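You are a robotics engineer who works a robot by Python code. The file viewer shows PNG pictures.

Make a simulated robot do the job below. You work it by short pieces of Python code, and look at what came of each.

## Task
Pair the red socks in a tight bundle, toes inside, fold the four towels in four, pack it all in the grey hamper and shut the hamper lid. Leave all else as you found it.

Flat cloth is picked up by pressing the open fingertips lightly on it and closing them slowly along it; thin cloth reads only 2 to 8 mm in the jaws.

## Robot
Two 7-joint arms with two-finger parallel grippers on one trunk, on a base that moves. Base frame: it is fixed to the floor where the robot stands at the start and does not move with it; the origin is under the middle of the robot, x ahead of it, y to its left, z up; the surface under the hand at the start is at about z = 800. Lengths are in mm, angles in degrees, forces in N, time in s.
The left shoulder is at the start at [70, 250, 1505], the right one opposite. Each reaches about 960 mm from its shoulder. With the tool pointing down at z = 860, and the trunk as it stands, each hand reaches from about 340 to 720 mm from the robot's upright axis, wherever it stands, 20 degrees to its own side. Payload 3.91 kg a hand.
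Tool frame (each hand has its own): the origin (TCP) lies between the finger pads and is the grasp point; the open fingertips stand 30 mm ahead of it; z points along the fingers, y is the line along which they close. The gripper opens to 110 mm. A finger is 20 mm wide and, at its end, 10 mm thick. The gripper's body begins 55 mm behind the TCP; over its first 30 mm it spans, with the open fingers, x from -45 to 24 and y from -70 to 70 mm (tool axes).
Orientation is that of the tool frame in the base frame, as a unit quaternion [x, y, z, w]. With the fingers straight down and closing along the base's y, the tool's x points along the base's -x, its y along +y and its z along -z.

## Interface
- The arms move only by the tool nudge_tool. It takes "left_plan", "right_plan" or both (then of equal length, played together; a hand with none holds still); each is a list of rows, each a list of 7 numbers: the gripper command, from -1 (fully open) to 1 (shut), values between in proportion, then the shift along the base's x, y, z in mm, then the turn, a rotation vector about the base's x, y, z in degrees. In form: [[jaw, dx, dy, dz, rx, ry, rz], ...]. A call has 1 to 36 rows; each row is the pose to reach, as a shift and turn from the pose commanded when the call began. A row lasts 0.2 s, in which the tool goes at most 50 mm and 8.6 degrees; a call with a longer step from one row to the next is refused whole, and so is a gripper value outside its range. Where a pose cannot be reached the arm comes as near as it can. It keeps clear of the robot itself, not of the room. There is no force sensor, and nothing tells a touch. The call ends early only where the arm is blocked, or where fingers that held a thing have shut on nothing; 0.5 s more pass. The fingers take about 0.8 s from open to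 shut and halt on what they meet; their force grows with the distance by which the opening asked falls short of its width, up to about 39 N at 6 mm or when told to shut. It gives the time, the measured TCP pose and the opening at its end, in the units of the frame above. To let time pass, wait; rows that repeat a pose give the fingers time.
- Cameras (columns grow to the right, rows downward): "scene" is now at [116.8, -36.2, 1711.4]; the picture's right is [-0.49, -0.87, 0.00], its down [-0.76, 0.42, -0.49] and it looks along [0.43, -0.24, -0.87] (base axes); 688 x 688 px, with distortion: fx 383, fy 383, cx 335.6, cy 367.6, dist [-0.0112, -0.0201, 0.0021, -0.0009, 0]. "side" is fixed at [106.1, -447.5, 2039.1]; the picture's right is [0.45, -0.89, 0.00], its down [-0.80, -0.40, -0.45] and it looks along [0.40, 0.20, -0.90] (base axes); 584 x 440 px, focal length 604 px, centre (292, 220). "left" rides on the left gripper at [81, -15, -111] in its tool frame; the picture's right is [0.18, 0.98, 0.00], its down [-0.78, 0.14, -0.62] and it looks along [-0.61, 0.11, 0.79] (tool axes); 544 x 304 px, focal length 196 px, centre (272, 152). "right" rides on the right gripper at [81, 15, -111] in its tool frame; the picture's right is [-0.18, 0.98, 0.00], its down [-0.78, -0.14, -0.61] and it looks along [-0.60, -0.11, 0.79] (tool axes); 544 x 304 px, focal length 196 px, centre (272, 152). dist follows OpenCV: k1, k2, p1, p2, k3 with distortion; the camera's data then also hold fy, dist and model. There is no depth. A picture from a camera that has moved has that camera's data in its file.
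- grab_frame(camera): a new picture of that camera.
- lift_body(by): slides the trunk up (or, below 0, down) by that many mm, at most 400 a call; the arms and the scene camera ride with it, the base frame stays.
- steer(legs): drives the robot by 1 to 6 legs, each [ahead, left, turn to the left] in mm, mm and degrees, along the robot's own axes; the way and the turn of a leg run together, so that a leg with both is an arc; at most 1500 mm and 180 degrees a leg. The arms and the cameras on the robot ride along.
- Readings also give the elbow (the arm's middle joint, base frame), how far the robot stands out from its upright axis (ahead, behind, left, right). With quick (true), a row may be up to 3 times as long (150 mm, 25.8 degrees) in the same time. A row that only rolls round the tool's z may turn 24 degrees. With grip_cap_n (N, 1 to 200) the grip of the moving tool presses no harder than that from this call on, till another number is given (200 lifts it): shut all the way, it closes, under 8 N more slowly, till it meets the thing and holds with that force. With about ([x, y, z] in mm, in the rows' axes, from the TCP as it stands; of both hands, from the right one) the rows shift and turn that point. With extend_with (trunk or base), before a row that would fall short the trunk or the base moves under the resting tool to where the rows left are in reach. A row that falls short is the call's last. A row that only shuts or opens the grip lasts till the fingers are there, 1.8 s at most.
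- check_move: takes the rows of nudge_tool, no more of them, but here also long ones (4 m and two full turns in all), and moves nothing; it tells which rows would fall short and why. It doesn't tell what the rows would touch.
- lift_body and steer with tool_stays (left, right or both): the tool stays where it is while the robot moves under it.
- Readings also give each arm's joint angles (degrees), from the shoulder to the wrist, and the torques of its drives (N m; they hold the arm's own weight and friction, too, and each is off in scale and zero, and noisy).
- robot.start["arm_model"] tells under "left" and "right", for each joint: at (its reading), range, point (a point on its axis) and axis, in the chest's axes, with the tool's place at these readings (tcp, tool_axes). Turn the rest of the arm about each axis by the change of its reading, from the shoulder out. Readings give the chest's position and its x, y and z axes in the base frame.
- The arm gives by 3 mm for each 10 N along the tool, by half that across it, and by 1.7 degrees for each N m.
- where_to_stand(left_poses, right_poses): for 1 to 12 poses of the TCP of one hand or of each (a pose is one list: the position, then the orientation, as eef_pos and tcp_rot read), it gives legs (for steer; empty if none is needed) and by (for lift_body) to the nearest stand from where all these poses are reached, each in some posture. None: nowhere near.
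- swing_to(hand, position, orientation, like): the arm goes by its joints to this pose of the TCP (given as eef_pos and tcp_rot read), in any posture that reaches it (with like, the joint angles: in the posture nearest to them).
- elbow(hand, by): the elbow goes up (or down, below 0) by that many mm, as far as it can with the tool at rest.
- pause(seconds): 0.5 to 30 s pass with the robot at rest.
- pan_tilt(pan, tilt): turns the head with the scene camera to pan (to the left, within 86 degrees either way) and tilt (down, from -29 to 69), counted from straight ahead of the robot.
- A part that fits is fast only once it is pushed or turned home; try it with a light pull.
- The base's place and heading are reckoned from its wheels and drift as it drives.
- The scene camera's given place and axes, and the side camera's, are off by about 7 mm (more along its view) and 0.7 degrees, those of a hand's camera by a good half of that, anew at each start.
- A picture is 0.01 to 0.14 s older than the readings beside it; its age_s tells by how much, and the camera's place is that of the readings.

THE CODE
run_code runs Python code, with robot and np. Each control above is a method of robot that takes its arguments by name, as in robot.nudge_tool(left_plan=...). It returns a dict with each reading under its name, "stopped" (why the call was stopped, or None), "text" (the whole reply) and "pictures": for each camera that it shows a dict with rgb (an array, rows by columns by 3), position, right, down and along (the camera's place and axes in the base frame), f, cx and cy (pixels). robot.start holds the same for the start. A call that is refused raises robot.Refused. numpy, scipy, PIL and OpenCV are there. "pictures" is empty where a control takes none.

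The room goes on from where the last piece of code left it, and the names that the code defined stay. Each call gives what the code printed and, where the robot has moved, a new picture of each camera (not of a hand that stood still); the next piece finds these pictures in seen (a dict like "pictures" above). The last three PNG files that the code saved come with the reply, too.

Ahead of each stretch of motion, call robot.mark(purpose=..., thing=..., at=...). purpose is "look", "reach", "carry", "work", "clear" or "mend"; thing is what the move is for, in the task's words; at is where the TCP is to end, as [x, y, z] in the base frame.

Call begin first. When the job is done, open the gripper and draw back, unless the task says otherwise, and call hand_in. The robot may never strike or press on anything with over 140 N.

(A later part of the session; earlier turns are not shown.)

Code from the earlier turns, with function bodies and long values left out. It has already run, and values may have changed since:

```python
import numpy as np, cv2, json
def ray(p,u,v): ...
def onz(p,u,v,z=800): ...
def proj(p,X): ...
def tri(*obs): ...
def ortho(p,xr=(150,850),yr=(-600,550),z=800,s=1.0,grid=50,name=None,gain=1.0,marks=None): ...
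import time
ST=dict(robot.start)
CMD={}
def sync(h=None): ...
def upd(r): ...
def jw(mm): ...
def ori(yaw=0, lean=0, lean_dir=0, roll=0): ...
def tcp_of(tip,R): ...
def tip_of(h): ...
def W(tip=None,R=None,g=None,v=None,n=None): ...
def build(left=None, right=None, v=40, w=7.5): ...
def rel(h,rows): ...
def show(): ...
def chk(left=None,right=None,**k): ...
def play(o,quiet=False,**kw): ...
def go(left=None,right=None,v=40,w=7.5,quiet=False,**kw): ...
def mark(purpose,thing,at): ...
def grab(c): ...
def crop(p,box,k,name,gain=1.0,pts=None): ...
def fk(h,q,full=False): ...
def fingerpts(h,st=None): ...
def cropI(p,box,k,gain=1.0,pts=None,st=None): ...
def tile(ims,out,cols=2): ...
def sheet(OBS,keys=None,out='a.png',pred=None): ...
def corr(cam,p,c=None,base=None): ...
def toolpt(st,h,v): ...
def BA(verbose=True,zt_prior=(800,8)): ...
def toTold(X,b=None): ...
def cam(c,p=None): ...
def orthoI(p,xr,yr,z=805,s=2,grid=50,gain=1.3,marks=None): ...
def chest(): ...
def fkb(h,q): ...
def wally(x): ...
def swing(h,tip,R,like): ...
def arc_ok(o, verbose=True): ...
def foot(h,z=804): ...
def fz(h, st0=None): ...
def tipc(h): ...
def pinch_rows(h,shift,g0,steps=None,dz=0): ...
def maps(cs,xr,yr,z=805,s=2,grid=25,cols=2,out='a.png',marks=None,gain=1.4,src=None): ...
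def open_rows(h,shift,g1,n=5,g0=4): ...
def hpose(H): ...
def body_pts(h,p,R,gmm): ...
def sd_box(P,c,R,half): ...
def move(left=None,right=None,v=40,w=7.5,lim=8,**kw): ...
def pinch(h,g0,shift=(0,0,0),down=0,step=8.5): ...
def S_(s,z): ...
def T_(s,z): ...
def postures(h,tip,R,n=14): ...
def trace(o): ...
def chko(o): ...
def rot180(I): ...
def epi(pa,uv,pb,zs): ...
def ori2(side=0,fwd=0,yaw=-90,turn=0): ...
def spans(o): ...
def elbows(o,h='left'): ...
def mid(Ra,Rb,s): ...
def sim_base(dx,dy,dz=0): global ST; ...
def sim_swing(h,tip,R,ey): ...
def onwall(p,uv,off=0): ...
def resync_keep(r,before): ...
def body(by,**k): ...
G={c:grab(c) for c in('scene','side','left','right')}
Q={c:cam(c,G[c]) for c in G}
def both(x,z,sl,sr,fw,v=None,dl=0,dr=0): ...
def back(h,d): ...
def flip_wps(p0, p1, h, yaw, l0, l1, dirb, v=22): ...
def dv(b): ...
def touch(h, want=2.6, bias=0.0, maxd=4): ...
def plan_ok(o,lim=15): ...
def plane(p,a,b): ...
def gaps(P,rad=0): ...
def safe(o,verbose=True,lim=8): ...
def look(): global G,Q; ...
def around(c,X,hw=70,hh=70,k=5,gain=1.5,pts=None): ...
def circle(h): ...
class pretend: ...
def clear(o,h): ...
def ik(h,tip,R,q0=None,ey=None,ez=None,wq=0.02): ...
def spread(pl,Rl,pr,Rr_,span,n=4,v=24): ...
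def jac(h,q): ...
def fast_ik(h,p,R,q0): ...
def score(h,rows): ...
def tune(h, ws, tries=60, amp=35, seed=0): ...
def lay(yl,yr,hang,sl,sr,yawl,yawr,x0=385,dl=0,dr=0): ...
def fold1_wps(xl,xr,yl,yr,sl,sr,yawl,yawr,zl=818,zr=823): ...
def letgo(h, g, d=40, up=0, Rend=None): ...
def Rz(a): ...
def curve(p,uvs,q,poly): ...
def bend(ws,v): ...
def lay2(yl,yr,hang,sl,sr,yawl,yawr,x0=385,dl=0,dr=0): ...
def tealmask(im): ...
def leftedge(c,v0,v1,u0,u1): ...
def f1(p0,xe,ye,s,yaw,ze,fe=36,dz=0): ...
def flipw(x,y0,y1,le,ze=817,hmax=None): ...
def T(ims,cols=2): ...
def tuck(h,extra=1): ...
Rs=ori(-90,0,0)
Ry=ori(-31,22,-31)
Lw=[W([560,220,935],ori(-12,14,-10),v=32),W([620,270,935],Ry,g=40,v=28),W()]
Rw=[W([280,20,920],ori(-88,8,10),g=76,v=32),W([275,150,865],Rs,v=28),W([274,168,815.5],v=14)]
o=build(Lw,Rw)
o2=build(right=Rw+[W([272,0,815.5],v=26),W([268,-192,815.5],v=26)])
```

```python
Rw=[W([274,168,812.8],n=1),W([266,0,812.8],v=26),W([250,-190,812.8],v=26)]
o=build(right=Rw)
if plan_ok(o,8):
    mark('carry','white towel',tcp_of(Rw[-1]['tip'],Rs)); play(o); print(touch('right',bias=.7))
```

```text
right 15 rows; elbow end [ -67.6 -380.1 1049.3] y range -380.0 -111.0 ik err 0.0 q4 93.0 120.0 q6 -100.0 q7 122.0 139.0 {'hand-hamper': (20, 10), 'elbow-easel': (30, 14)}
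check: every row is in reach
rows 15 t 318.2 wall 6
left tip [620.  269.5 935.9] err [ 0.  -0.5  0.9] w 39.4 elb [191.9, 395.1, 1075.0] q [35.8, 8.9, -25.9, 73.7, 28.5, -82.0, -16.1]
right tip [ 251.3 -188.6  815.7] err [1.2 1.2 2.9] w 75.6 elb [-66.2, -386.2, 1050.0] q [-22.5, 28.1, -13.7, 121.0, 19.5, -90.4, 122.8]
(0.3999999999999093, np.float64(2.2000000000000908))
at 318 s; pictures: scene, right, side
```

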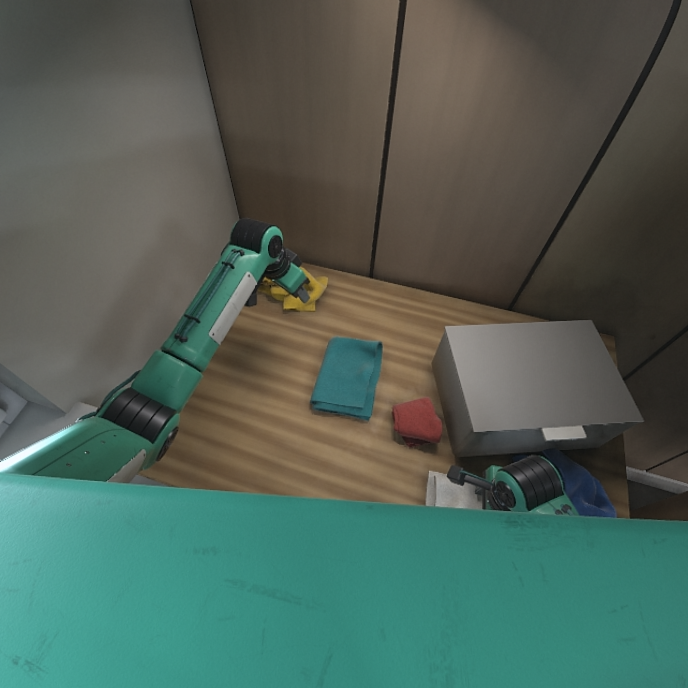

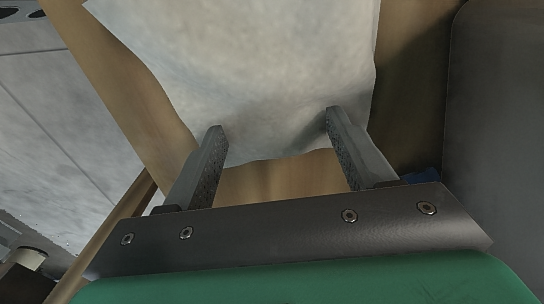

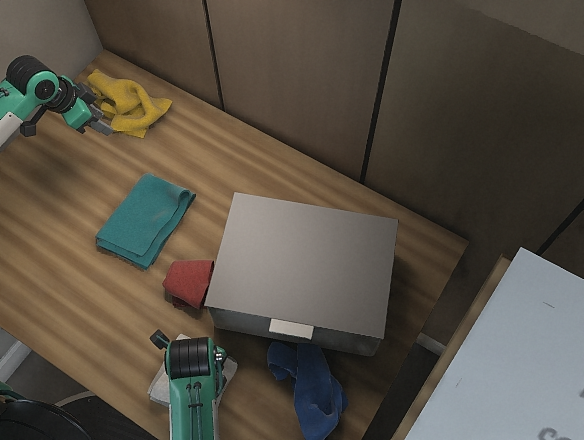

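```python
look(); T([cropI(G['left'],(250,30,400,150),6,1.6),orthoI(Q['left'],(650,780),(220,380),806,5,10,1.6),orthoI(Q['side'],(120,420),(-330,60),812,2.2,25,1.2),cropI(G['right'],(0,0,544,304),1.6,1.2)]); time.sleep(.3)
```

```text
at 318 s; pictures: p8.png
```

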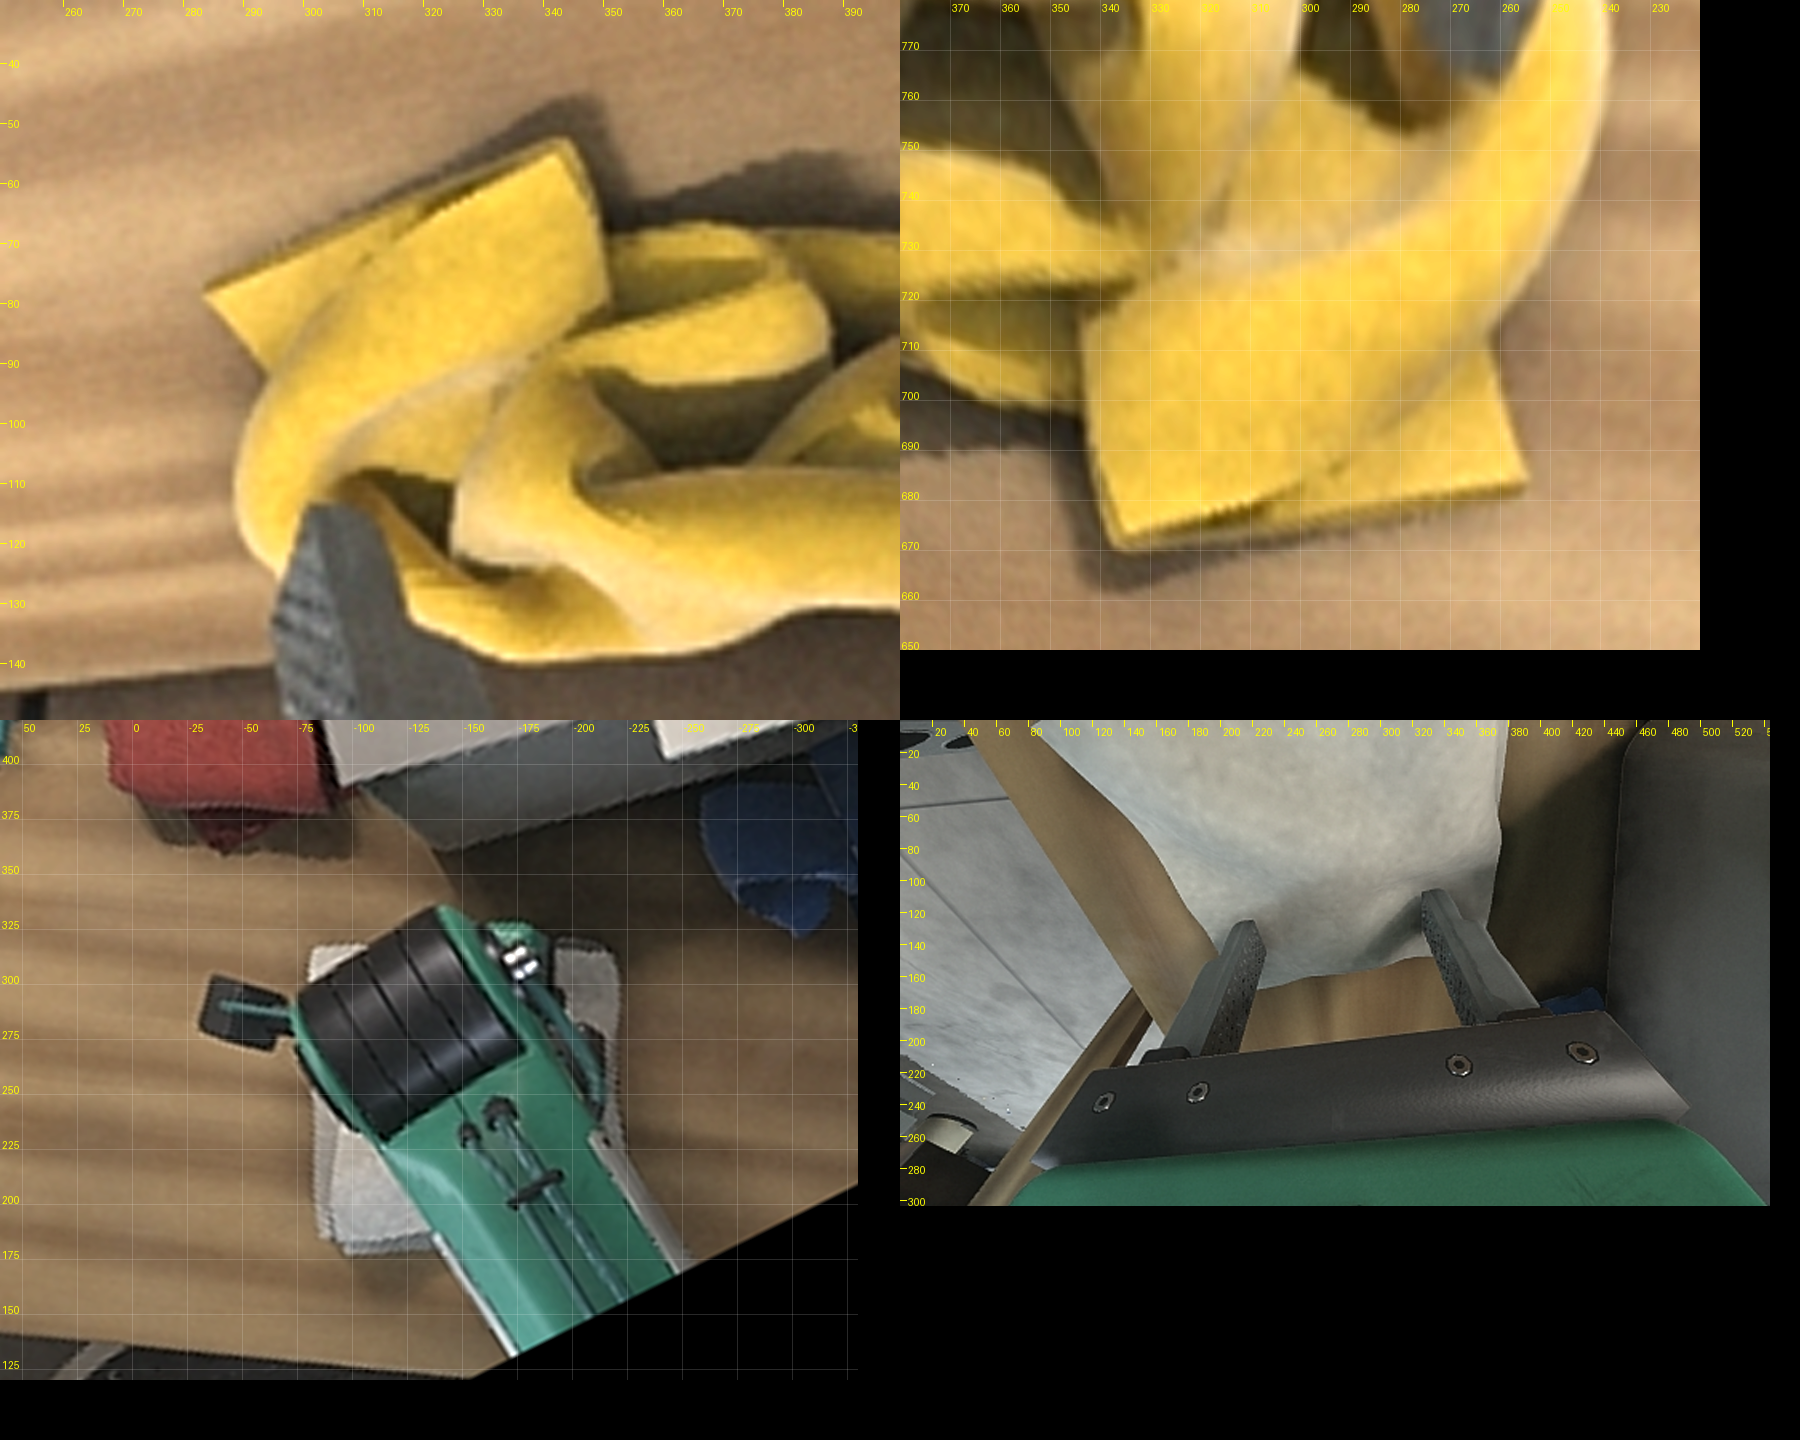

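```python
acc=np.mean([grab('left')['rgb'].astype(float) for _ in range(8)],0); p=dict(G['left'],rgb=acc.astype(np.uint8))
accs=np.mean([grab('side')['rgb'].astype(float) for _ in range(4)],0); ps=dict(G['side'],rgb=accs.astype(np.uint8))
T([cropI(p,(300,38,370,98),13,1.5),cropI(ps,(95,105,155,145),15,1.3)]); time.sleep(.3)
```

```text
at 318 s; pictures: p9.png
```

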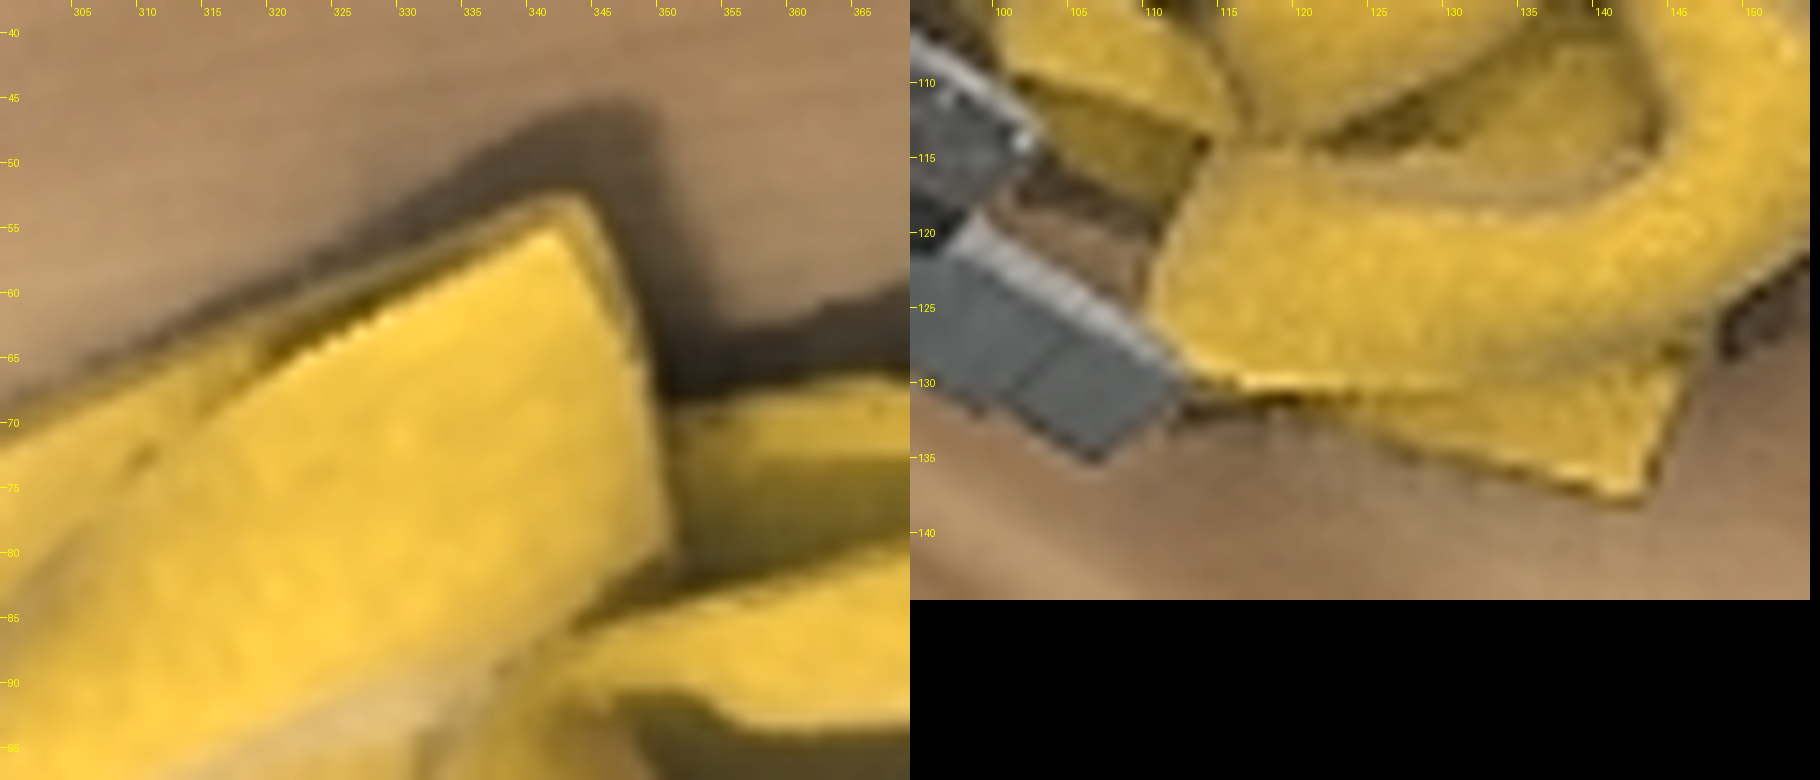

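```python
Rw=[W([250,-175,860],v=22),W([300,-10,900],g=88,v=36),W([490,112,880],v=36),W([515,124,835],v=22),W([515,124,813],v=12)]
o=build(right=Rw); o2=build(right=Rw+[W([262,100,813],v=26)])
if plan_ok(o2,8):
    mark('reach','teal towel',tcp_of(Rw[-1]['tip'],Rs)); play(o); print(touch('right',bias=.7))
```

```text
right 28 rows; elbow end [ 141.3 -249.5 1008.8] y range -386.0 -156.0 ik err 0.0 q4 62.0 128.0 q6 -107.0 q7 124.0 162.0 {'hand-hamper': (30, 3), 'upper-easel': (43, 0), 'elbow-easel': (28, 0)}
hands gap 4
NOT SAFE
at 318 s; pictures: none, as the robot has not moved
```

```python
Rs=ori(-45,0,0)
Rw=[W([250,-175,860],v=22),W([300,-10,900],ori(-70,0,0),g=88,v=36),W([465,108,875],Rs,v=36),W([488,122,835],v=22),W([488,122,813],v=12)]
o=build(right=Rw); o2=build(right=Rw+[W([236,98,813],v=26)])
if plan_ok(o2,8):
    mark('reach','teal towel',tcp_of(Rw[-1]['tip'],Rs)); play(o); print(touch('right',bias=.7))
```

```text
right 27 rows; elbow end [ 151.5 -262.3 1014.5] y range -386.0 -178.0 ik err 0.0 q4 68.0 128.0 q6 -107.0 q7 101.0 136.0 {'hand-hamper': (26, 4), 'upper-easel': (43, 0), 'elbow-easel': (28, 0)}
hands gap 31
check: every row is in reach
rows 17 t 322.0 wall 3
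left tip [620.  270.2 935.6] err [0.  0.2 0.6] w 39.4 elb [191.0, 396.0, 1075.2] q [35.7, 9.0, -26.0, 74.1, 28.5, -82.1, -16.0]
right tip [488.9 122.3 816.4] err [0.9 0.4 3.4] w 87.4 elb [231.0, -146.9, 1044.8] q [29.4, 0.3, -42.9, 69.8, 19.4, -91.9, 92.4]
(-0.09999999999986331, np.float64(2.6999999999998634))
at 322 s; pictures: scene, right, side
```

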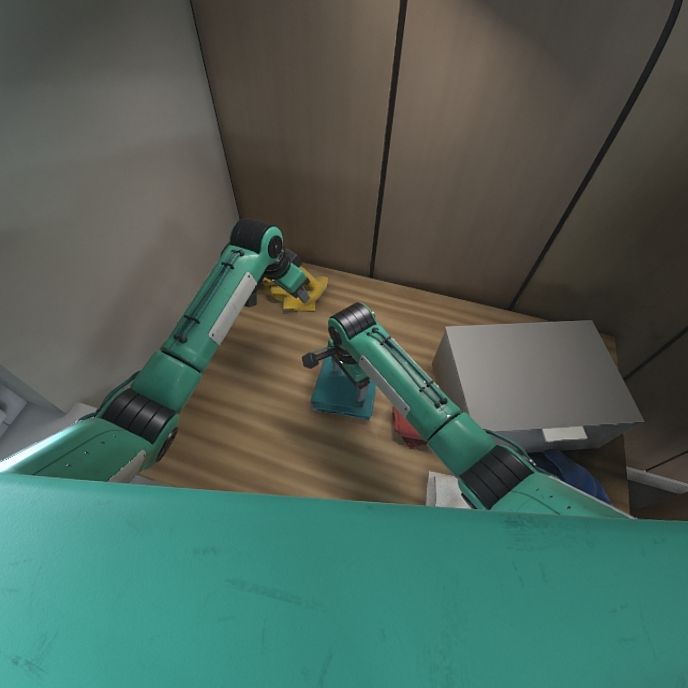

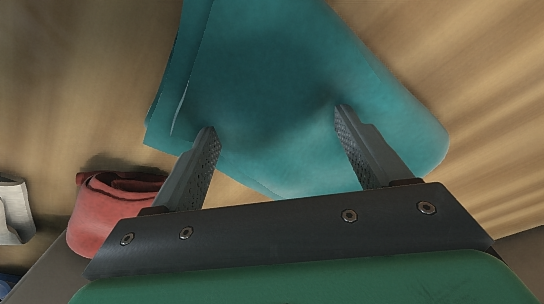

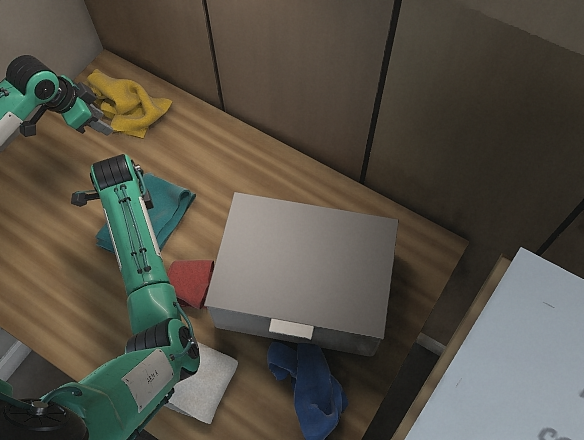

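```python
Rw=[W([350,112,813.3],v=26),W([245,95,813],v=26),W([226,62,813],v=18),W([224,25,813],v=16)]
o=build(right=Rw)
if plan_ok(o,8):
    mark('carry','teal towel',tcp_of(Rw[-1]['tip'],Rs)); play(o); print(touch('right',bias=.7))
```

```text
right 14 rows; elbow end [  43.8 -297.4 1002.9] y range -297.0 -154.0 ik err 0.0 q4 74.0 113.0 q6 -99.0 q7 94.0 108.0 {}
hands gap 53
check: every row is in reach
rows 14 t 325.1 wall 6
left tip [620.5 269.8 935.5] err [ 0.5 -0.2  0.5] w 39.4 elb [192.1, 395.0, 1075.1] q [35.8, 8.9, -25.9, 73.8, 28.5, -82.0, -16.1]
right tip [224.7  26.9 815.4] err [0.6 1.8 2.4] w 87.4 elb [48.0, -299.8, 1001.9] q [-0.9, 18.9, -51.3, 114.0, 10.9, -97.9, 107.4]
(0.9000000000000228, np.float64(1.6999999999999773))
at 325 s; pictures: scene, right, side
```

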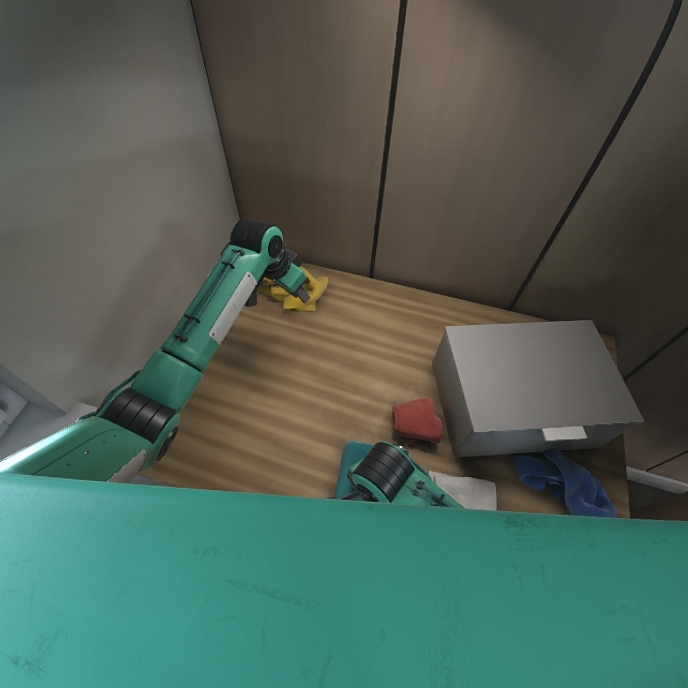

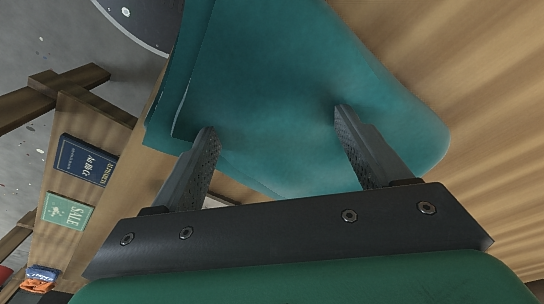

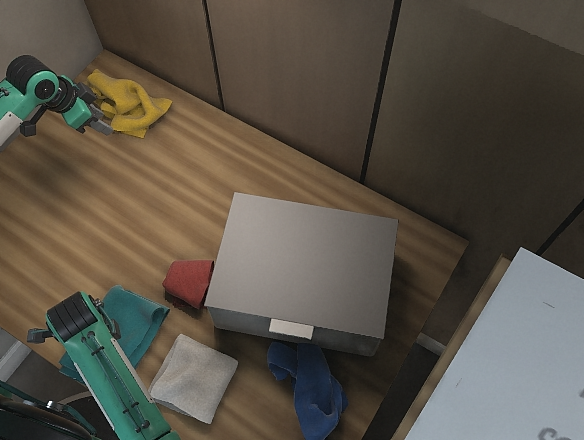

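```python
look(); print(tri((Q['left'],283.5,78.5),(Q['side'],143,137),(Q['scene'],314,310.3)), onz(Q['left'],283.5,78.5,802).round(),onz(Q['side'],143,137,805).round())
C=np.array([685,254,0.]); b=55
def lean2(b,along,across):
    v=along*dv(b)+across*dv(b-90); return ori(b-90,np.linalg.norm(v),np.degrees(np.arctan2(v[1],v[0])))
Ry=lean2(b,6,14); c=C+dv(b)*7+4*dv(b-90)
Lw=[W(),W([660,262,925],mid(CMD['left'][1],Ry,.6),v=20),W([c[0],c[1],906],Ry,g=30,v=20)]
Rw=[W([228,22,865],v=22),W([290,0,960],ori(-25,20,10),g=45,v=34),W([340,-10,1020],ori(-5,38,10),v=30)]
o=build(Lw,Rw)
if plan_ok(o,8):
    mark('reach','yellow towel',tcp_of([c[0],c[1],802],Ry)); play(o)
    print([ (h,ST[h+'_elbow']) for h in('left','right')])
```

```text
(array([691.6, 254.8, 803.7]), [4.9, 3.3, 1.8]) [687. 254. 802.] [695. 255. 805.]
left 10 rows; elbow end [ 273.5  342.  1146.8] y range 342.0 395.0 ik err 0.0 q4 42.0 73.0 q6 -82.0 q7 -22.0 -17.0 {}
right 10 rows; elbow end [ 194.3 -387.8 1085.6] y range -388.0 -298.0 ik err 0.0 q4 116.0 139.0 q6 -106.0 q7 85.0 108.0 {}
check: every row is in reach
rows 10 t 328.3 wall 3
left tip [692.3 258.2 905.8] err [ 0.1  0.7 -0.1] w 30.4 elb [269.8, 345.1, 1142.0] q [49.9, 0.5, -31.5, 44.4, 23.4, -74.4, -21.5]
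right tip [ 341.2  -10.3 1020.2] err [ 1.3 -0.2  0.3] w 45.3 elb [174.0, -380.2, 1068.0] q [19.2, 34.5, -63.0, 139.8, -2.2, -100.1, 80.9]
[('left', [269.8, 345.1, 1142.0]), ('right', [174.0, -380.2, 1068.0])]
at 328 s; pictures: scene, right, left, side
```

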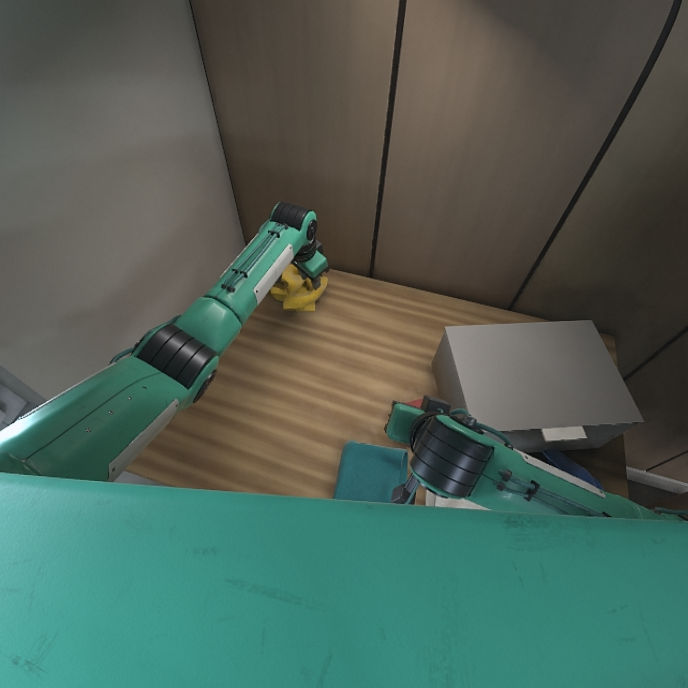

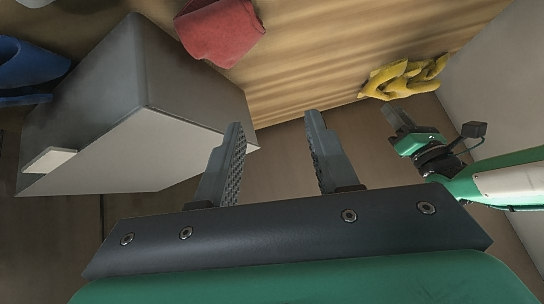

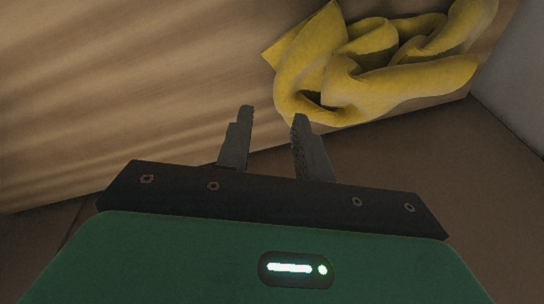

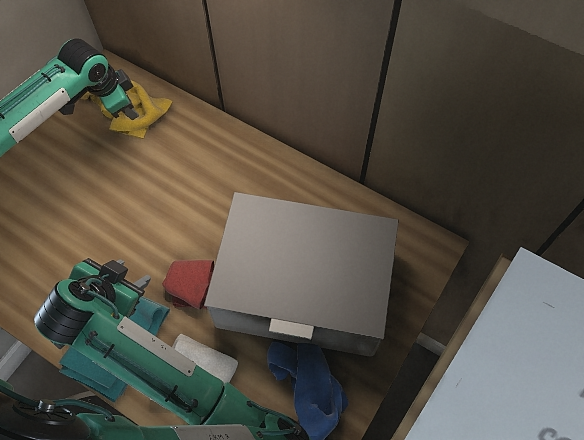

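```python
GH,QH=dict(G),dict(Q); look(); G1,Q1=dict(G),dict(Q)
body(-72); show()
look(); T([cropI(G1['left'],(220,0,370,140),5,1.7),cropI(G['left'],(220,20,370,160),5,1.7),orthoI(Q['left'],(660,750),(225,325),802,7,10,1.7,foot('left',802)),around('right',[692,265,805],30,25,12,1.4)]); time.sleep(.3)
```

```text
None [-74.3, 50.7, 1313.9]
left tip [693.1 258.2 834.8] err [0.8 0.7 0.9] w 30.4 elb [271.0, 345.1, 1069.9] q [50.0, 0.5, -31.4, 44.3, 23.4, -74.4, -21.6]
right tip [340.5  -9.6 948.8] err [0.5 0.4 0.8] w 45.3 elb [175.0, -380.1, 996.9] q [19.3, 34.5, -63.2, 139.9, -2.2, -100.2, 81.1]
at 330 s; pictures: scene, right, left, side, p10.png
```

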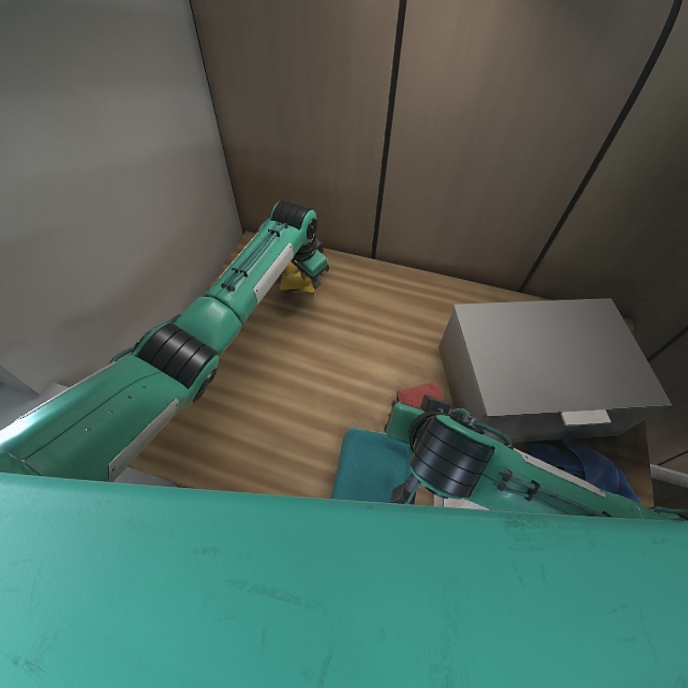

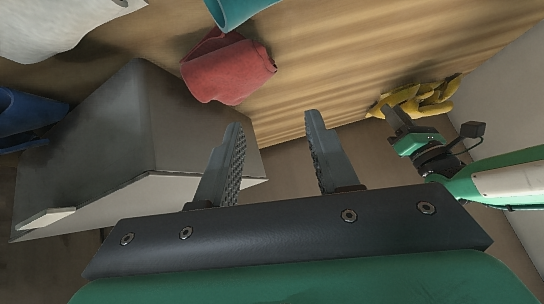

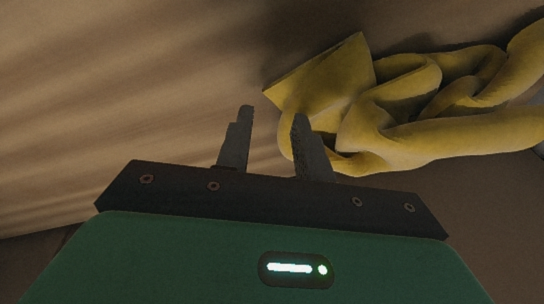

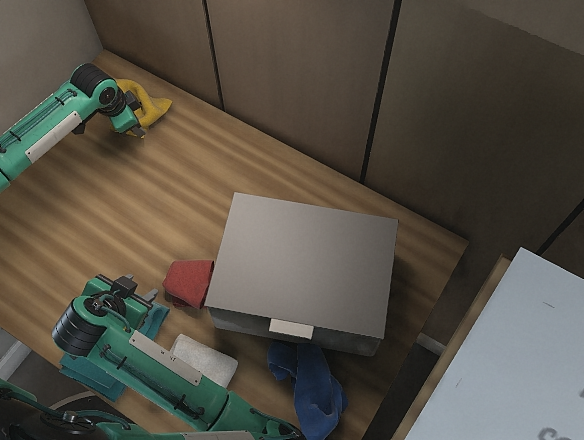

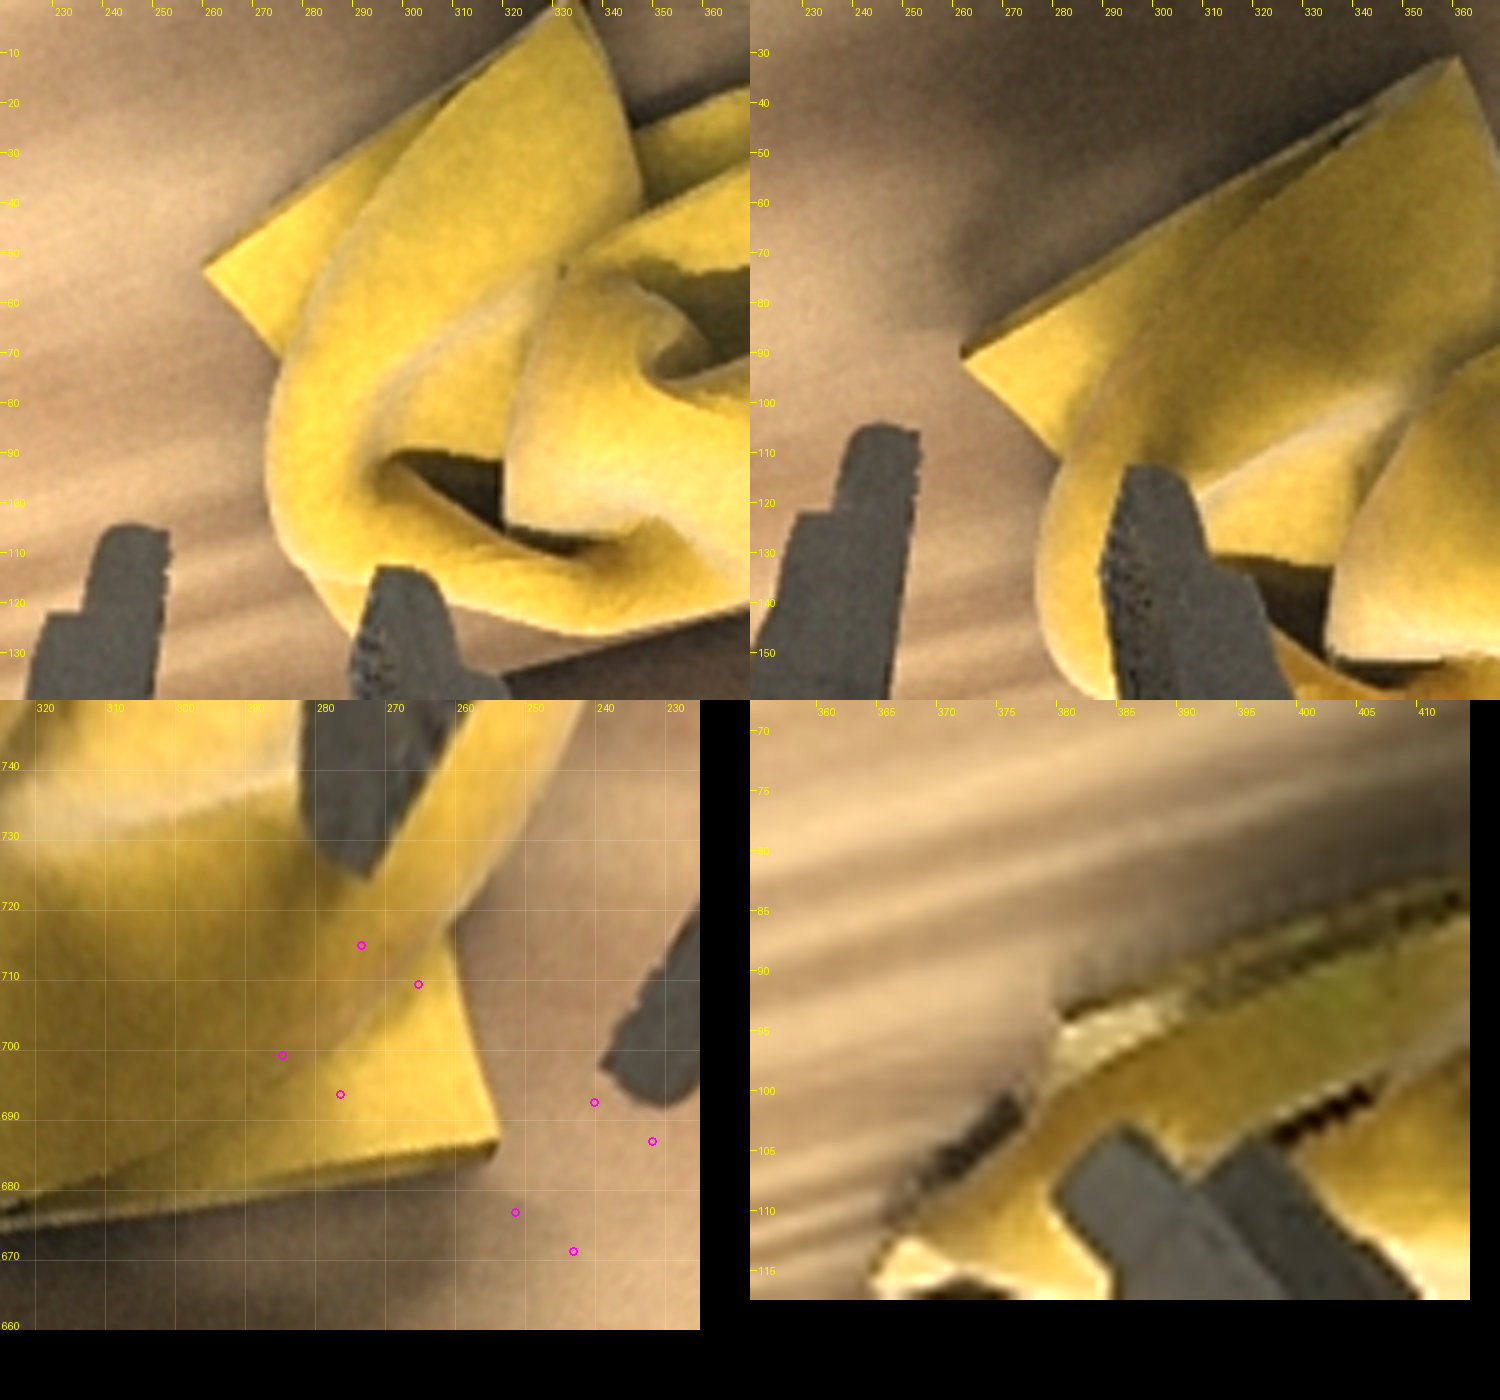

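```python
C=np.array([686,254,0.]); c=C+dv(b)*6+1*dv(b-90); c2=c+6*dv(b)
Lw=[W([c[0],c[1],810],g=28,v=12),W([c2[0],c2[1],809],g=40,n=2),W([c2[0],c2[1],802.5],v=7)]
move(left=Lw); print(touch('left'))
look(); T([cropI(G['left'],(210,50,370,190),5,2.0),orthoI(Q['left'],(660,750),(225,325),802,7,10,2.0,foot('left',802))]); time.sleep(.3)
```

```text
left 5 rows; elbow end [ 276.9  335.4 1077. ] y range 335.0 339.0 ik err 0.0 q4 36.0 40.0 q6 -71.0 q7 -24.0 -23.0 {}
rows 5 t 331.2 wall 2
left tip [694.4 263.9 803.9] err [0.6 0.5 1.4] w 39.4 elb [273.1, 339.0, 1071.9] q [50.3, -0.5, -31.4, 38.2, 23.2, -69.1, -23.4]
right tip [340.4  -9.8 948.2] err [0.5 0.3 0.3] w 45.3 elb [174.8, -380.0, 996.0] q [19.3, 34.4, -63.2, 139.8, -2.2, -100.2, 81.1]
(1.2461597213799451, np.float64(1.353840278620055))
at 331 s; pictures: scene, left, side, p11.png
```

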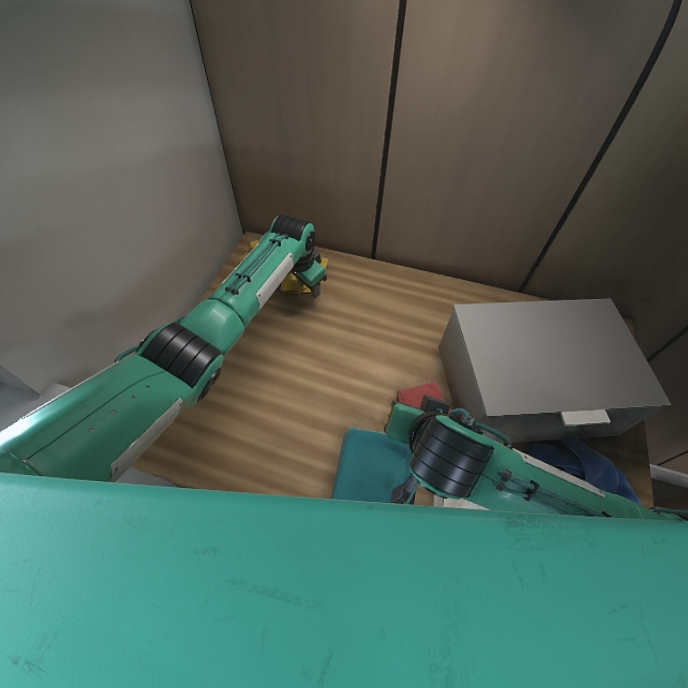

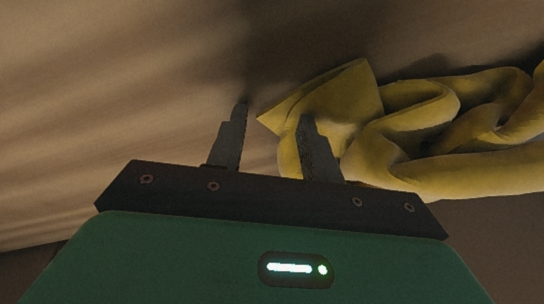

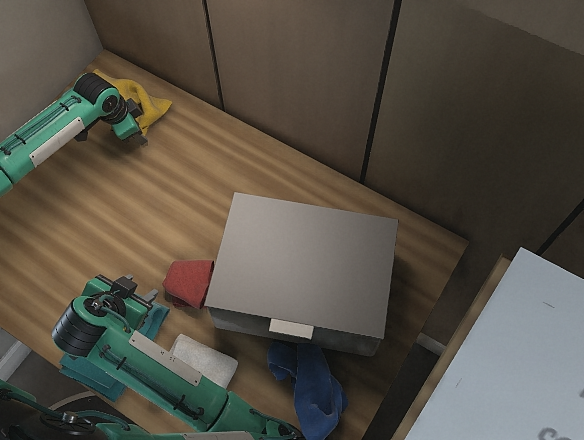

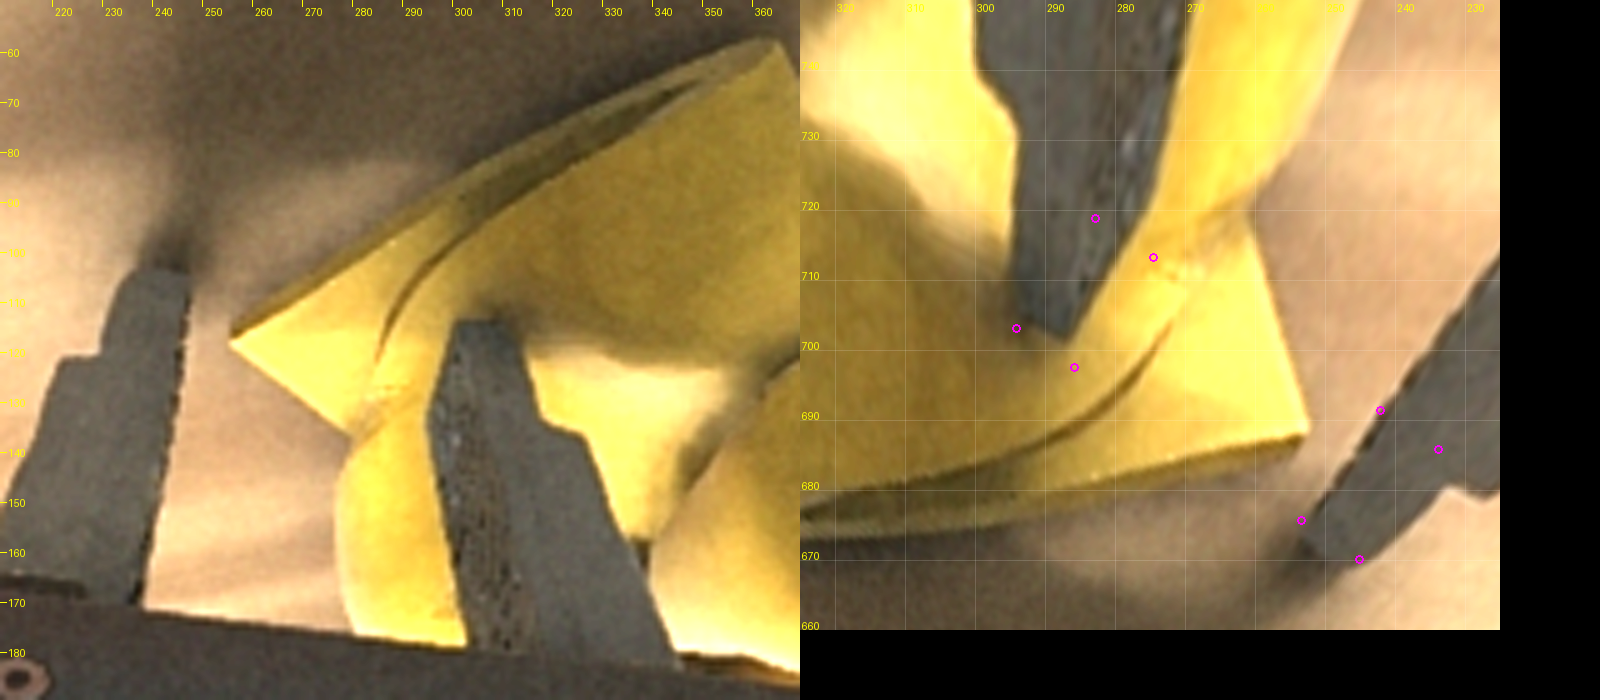

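```python
C=np.array([686,253,0.]); c=C+dv(b)*2+1*dv(b-90)
mark('mend','yellow towel',tcp_of([c[0],c[1],806],Ry))
move(left=[W(tipc('left')+[0,0,20],v=14),W([c[0],c[1],826],g=20,n=2)])
look(); T([cropI(G['left'],(210,40,370,180),5,2.0),orthoI(Q['left'],(660,750),(225,325),802,7,10,2.0,foot('left',802))]); time.sleep(.3)
```

```text
left 4 rows; elbow end [ 269.9  341.  1068.8] y range 340.0 342.0 ik err 0.0 q4 39.0 43.0 q6 -73.0 q7 -24.0 -22.0 {}
rows 4 t 332.5 wall 2
left tip [688.8 254.9 826.4] err [0.7 0.9 0.4] w 19.5 elb [266.1, 343.8, 1063.9] q [48.9, 0.4, -31.3, 44.9, 23.0, -73.7, -21.4]
right tip [340.7  -9.7 948.1] err [0.8 0.4 0.2] w 45.3 elb [174.8, -380.0, 996.0] q [19.3, 34.5, -63.2, 139.8, -2.2, -100.2, 81.1]
at 332 s; pictures: scene, left, side, p12.png
```

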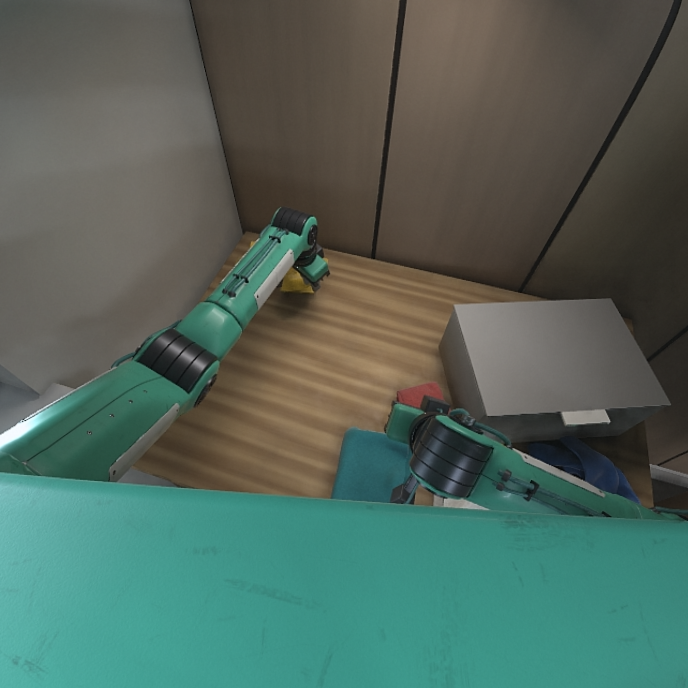

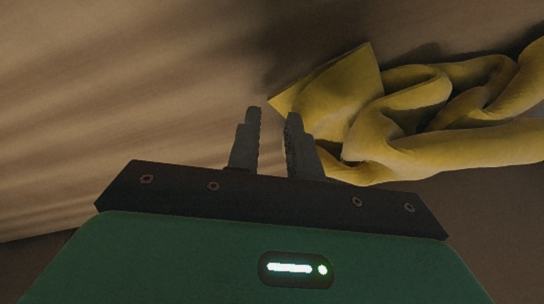

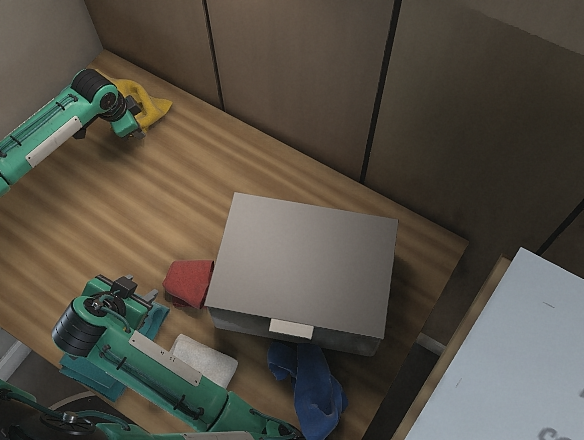

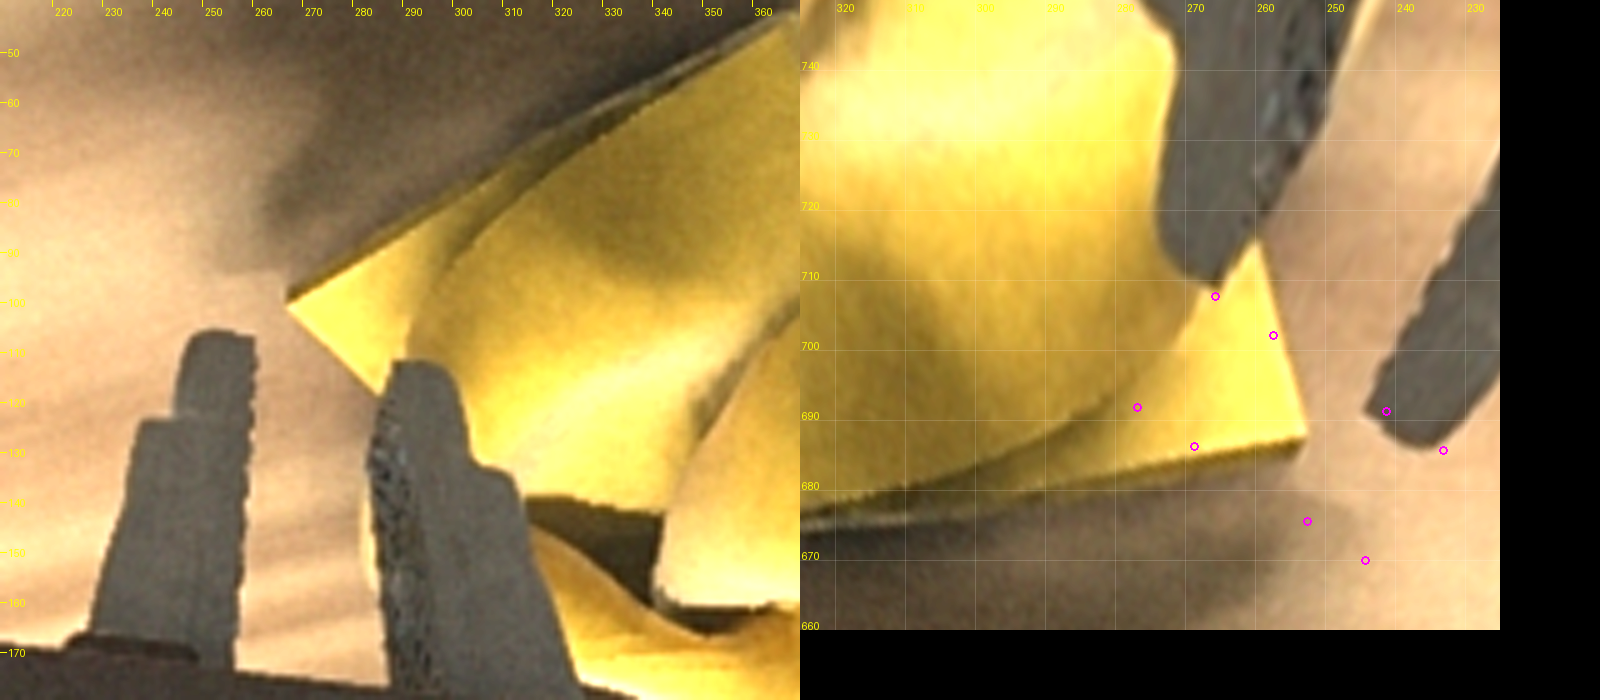

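```python
c=C-dv(b)*1.5+1*dv(b-90); c2=C+dv(b)*11.5+1*dv(b-90)
move(left=[W([c[0],c[1],818],v=8),W([c[0],c[1],806],v=8),W([c2[0],c2[1],806],g=40,n=3)]); print(touch('left'))
look(); T([cropI(G['left'],(210,50,370,190),5,2.0),orthoI(Q['left'],(660,750),(225,325),802,7,10,2.0,foot('left',802))]); time.sleep(.3)
```

```text
left 6 rows; elbow end [ 276.2  335.6 1076.1] y range 335.0 339.0 ik err 0.0 q4 36.0 42.0 q6 -72.0 q7 -24.0 -22.0 {}
rows 6 t 333.9 wall 2
left tip [693.8 262.  805.9] err [ 0.4  0.2 -0.1] w 40.6 elb [271.9, 338.9, 1071.1] q [50.2, -0.5, -31.0, 38.7, 23.4, -69.7, -23.5]
right tip [341.   -9.7 948. ] err [1.1 0.4 0.1] w 45.3 elb [174.8, -380.0, 996.0] q [19.3, 34.5, -63.2, 139.8, -2.2, -100.2, 81.1]
(2.746159721379945, np.float64(-0.14615972137994504))
at 334 s; pictures: scene, left, side, p13.png
```

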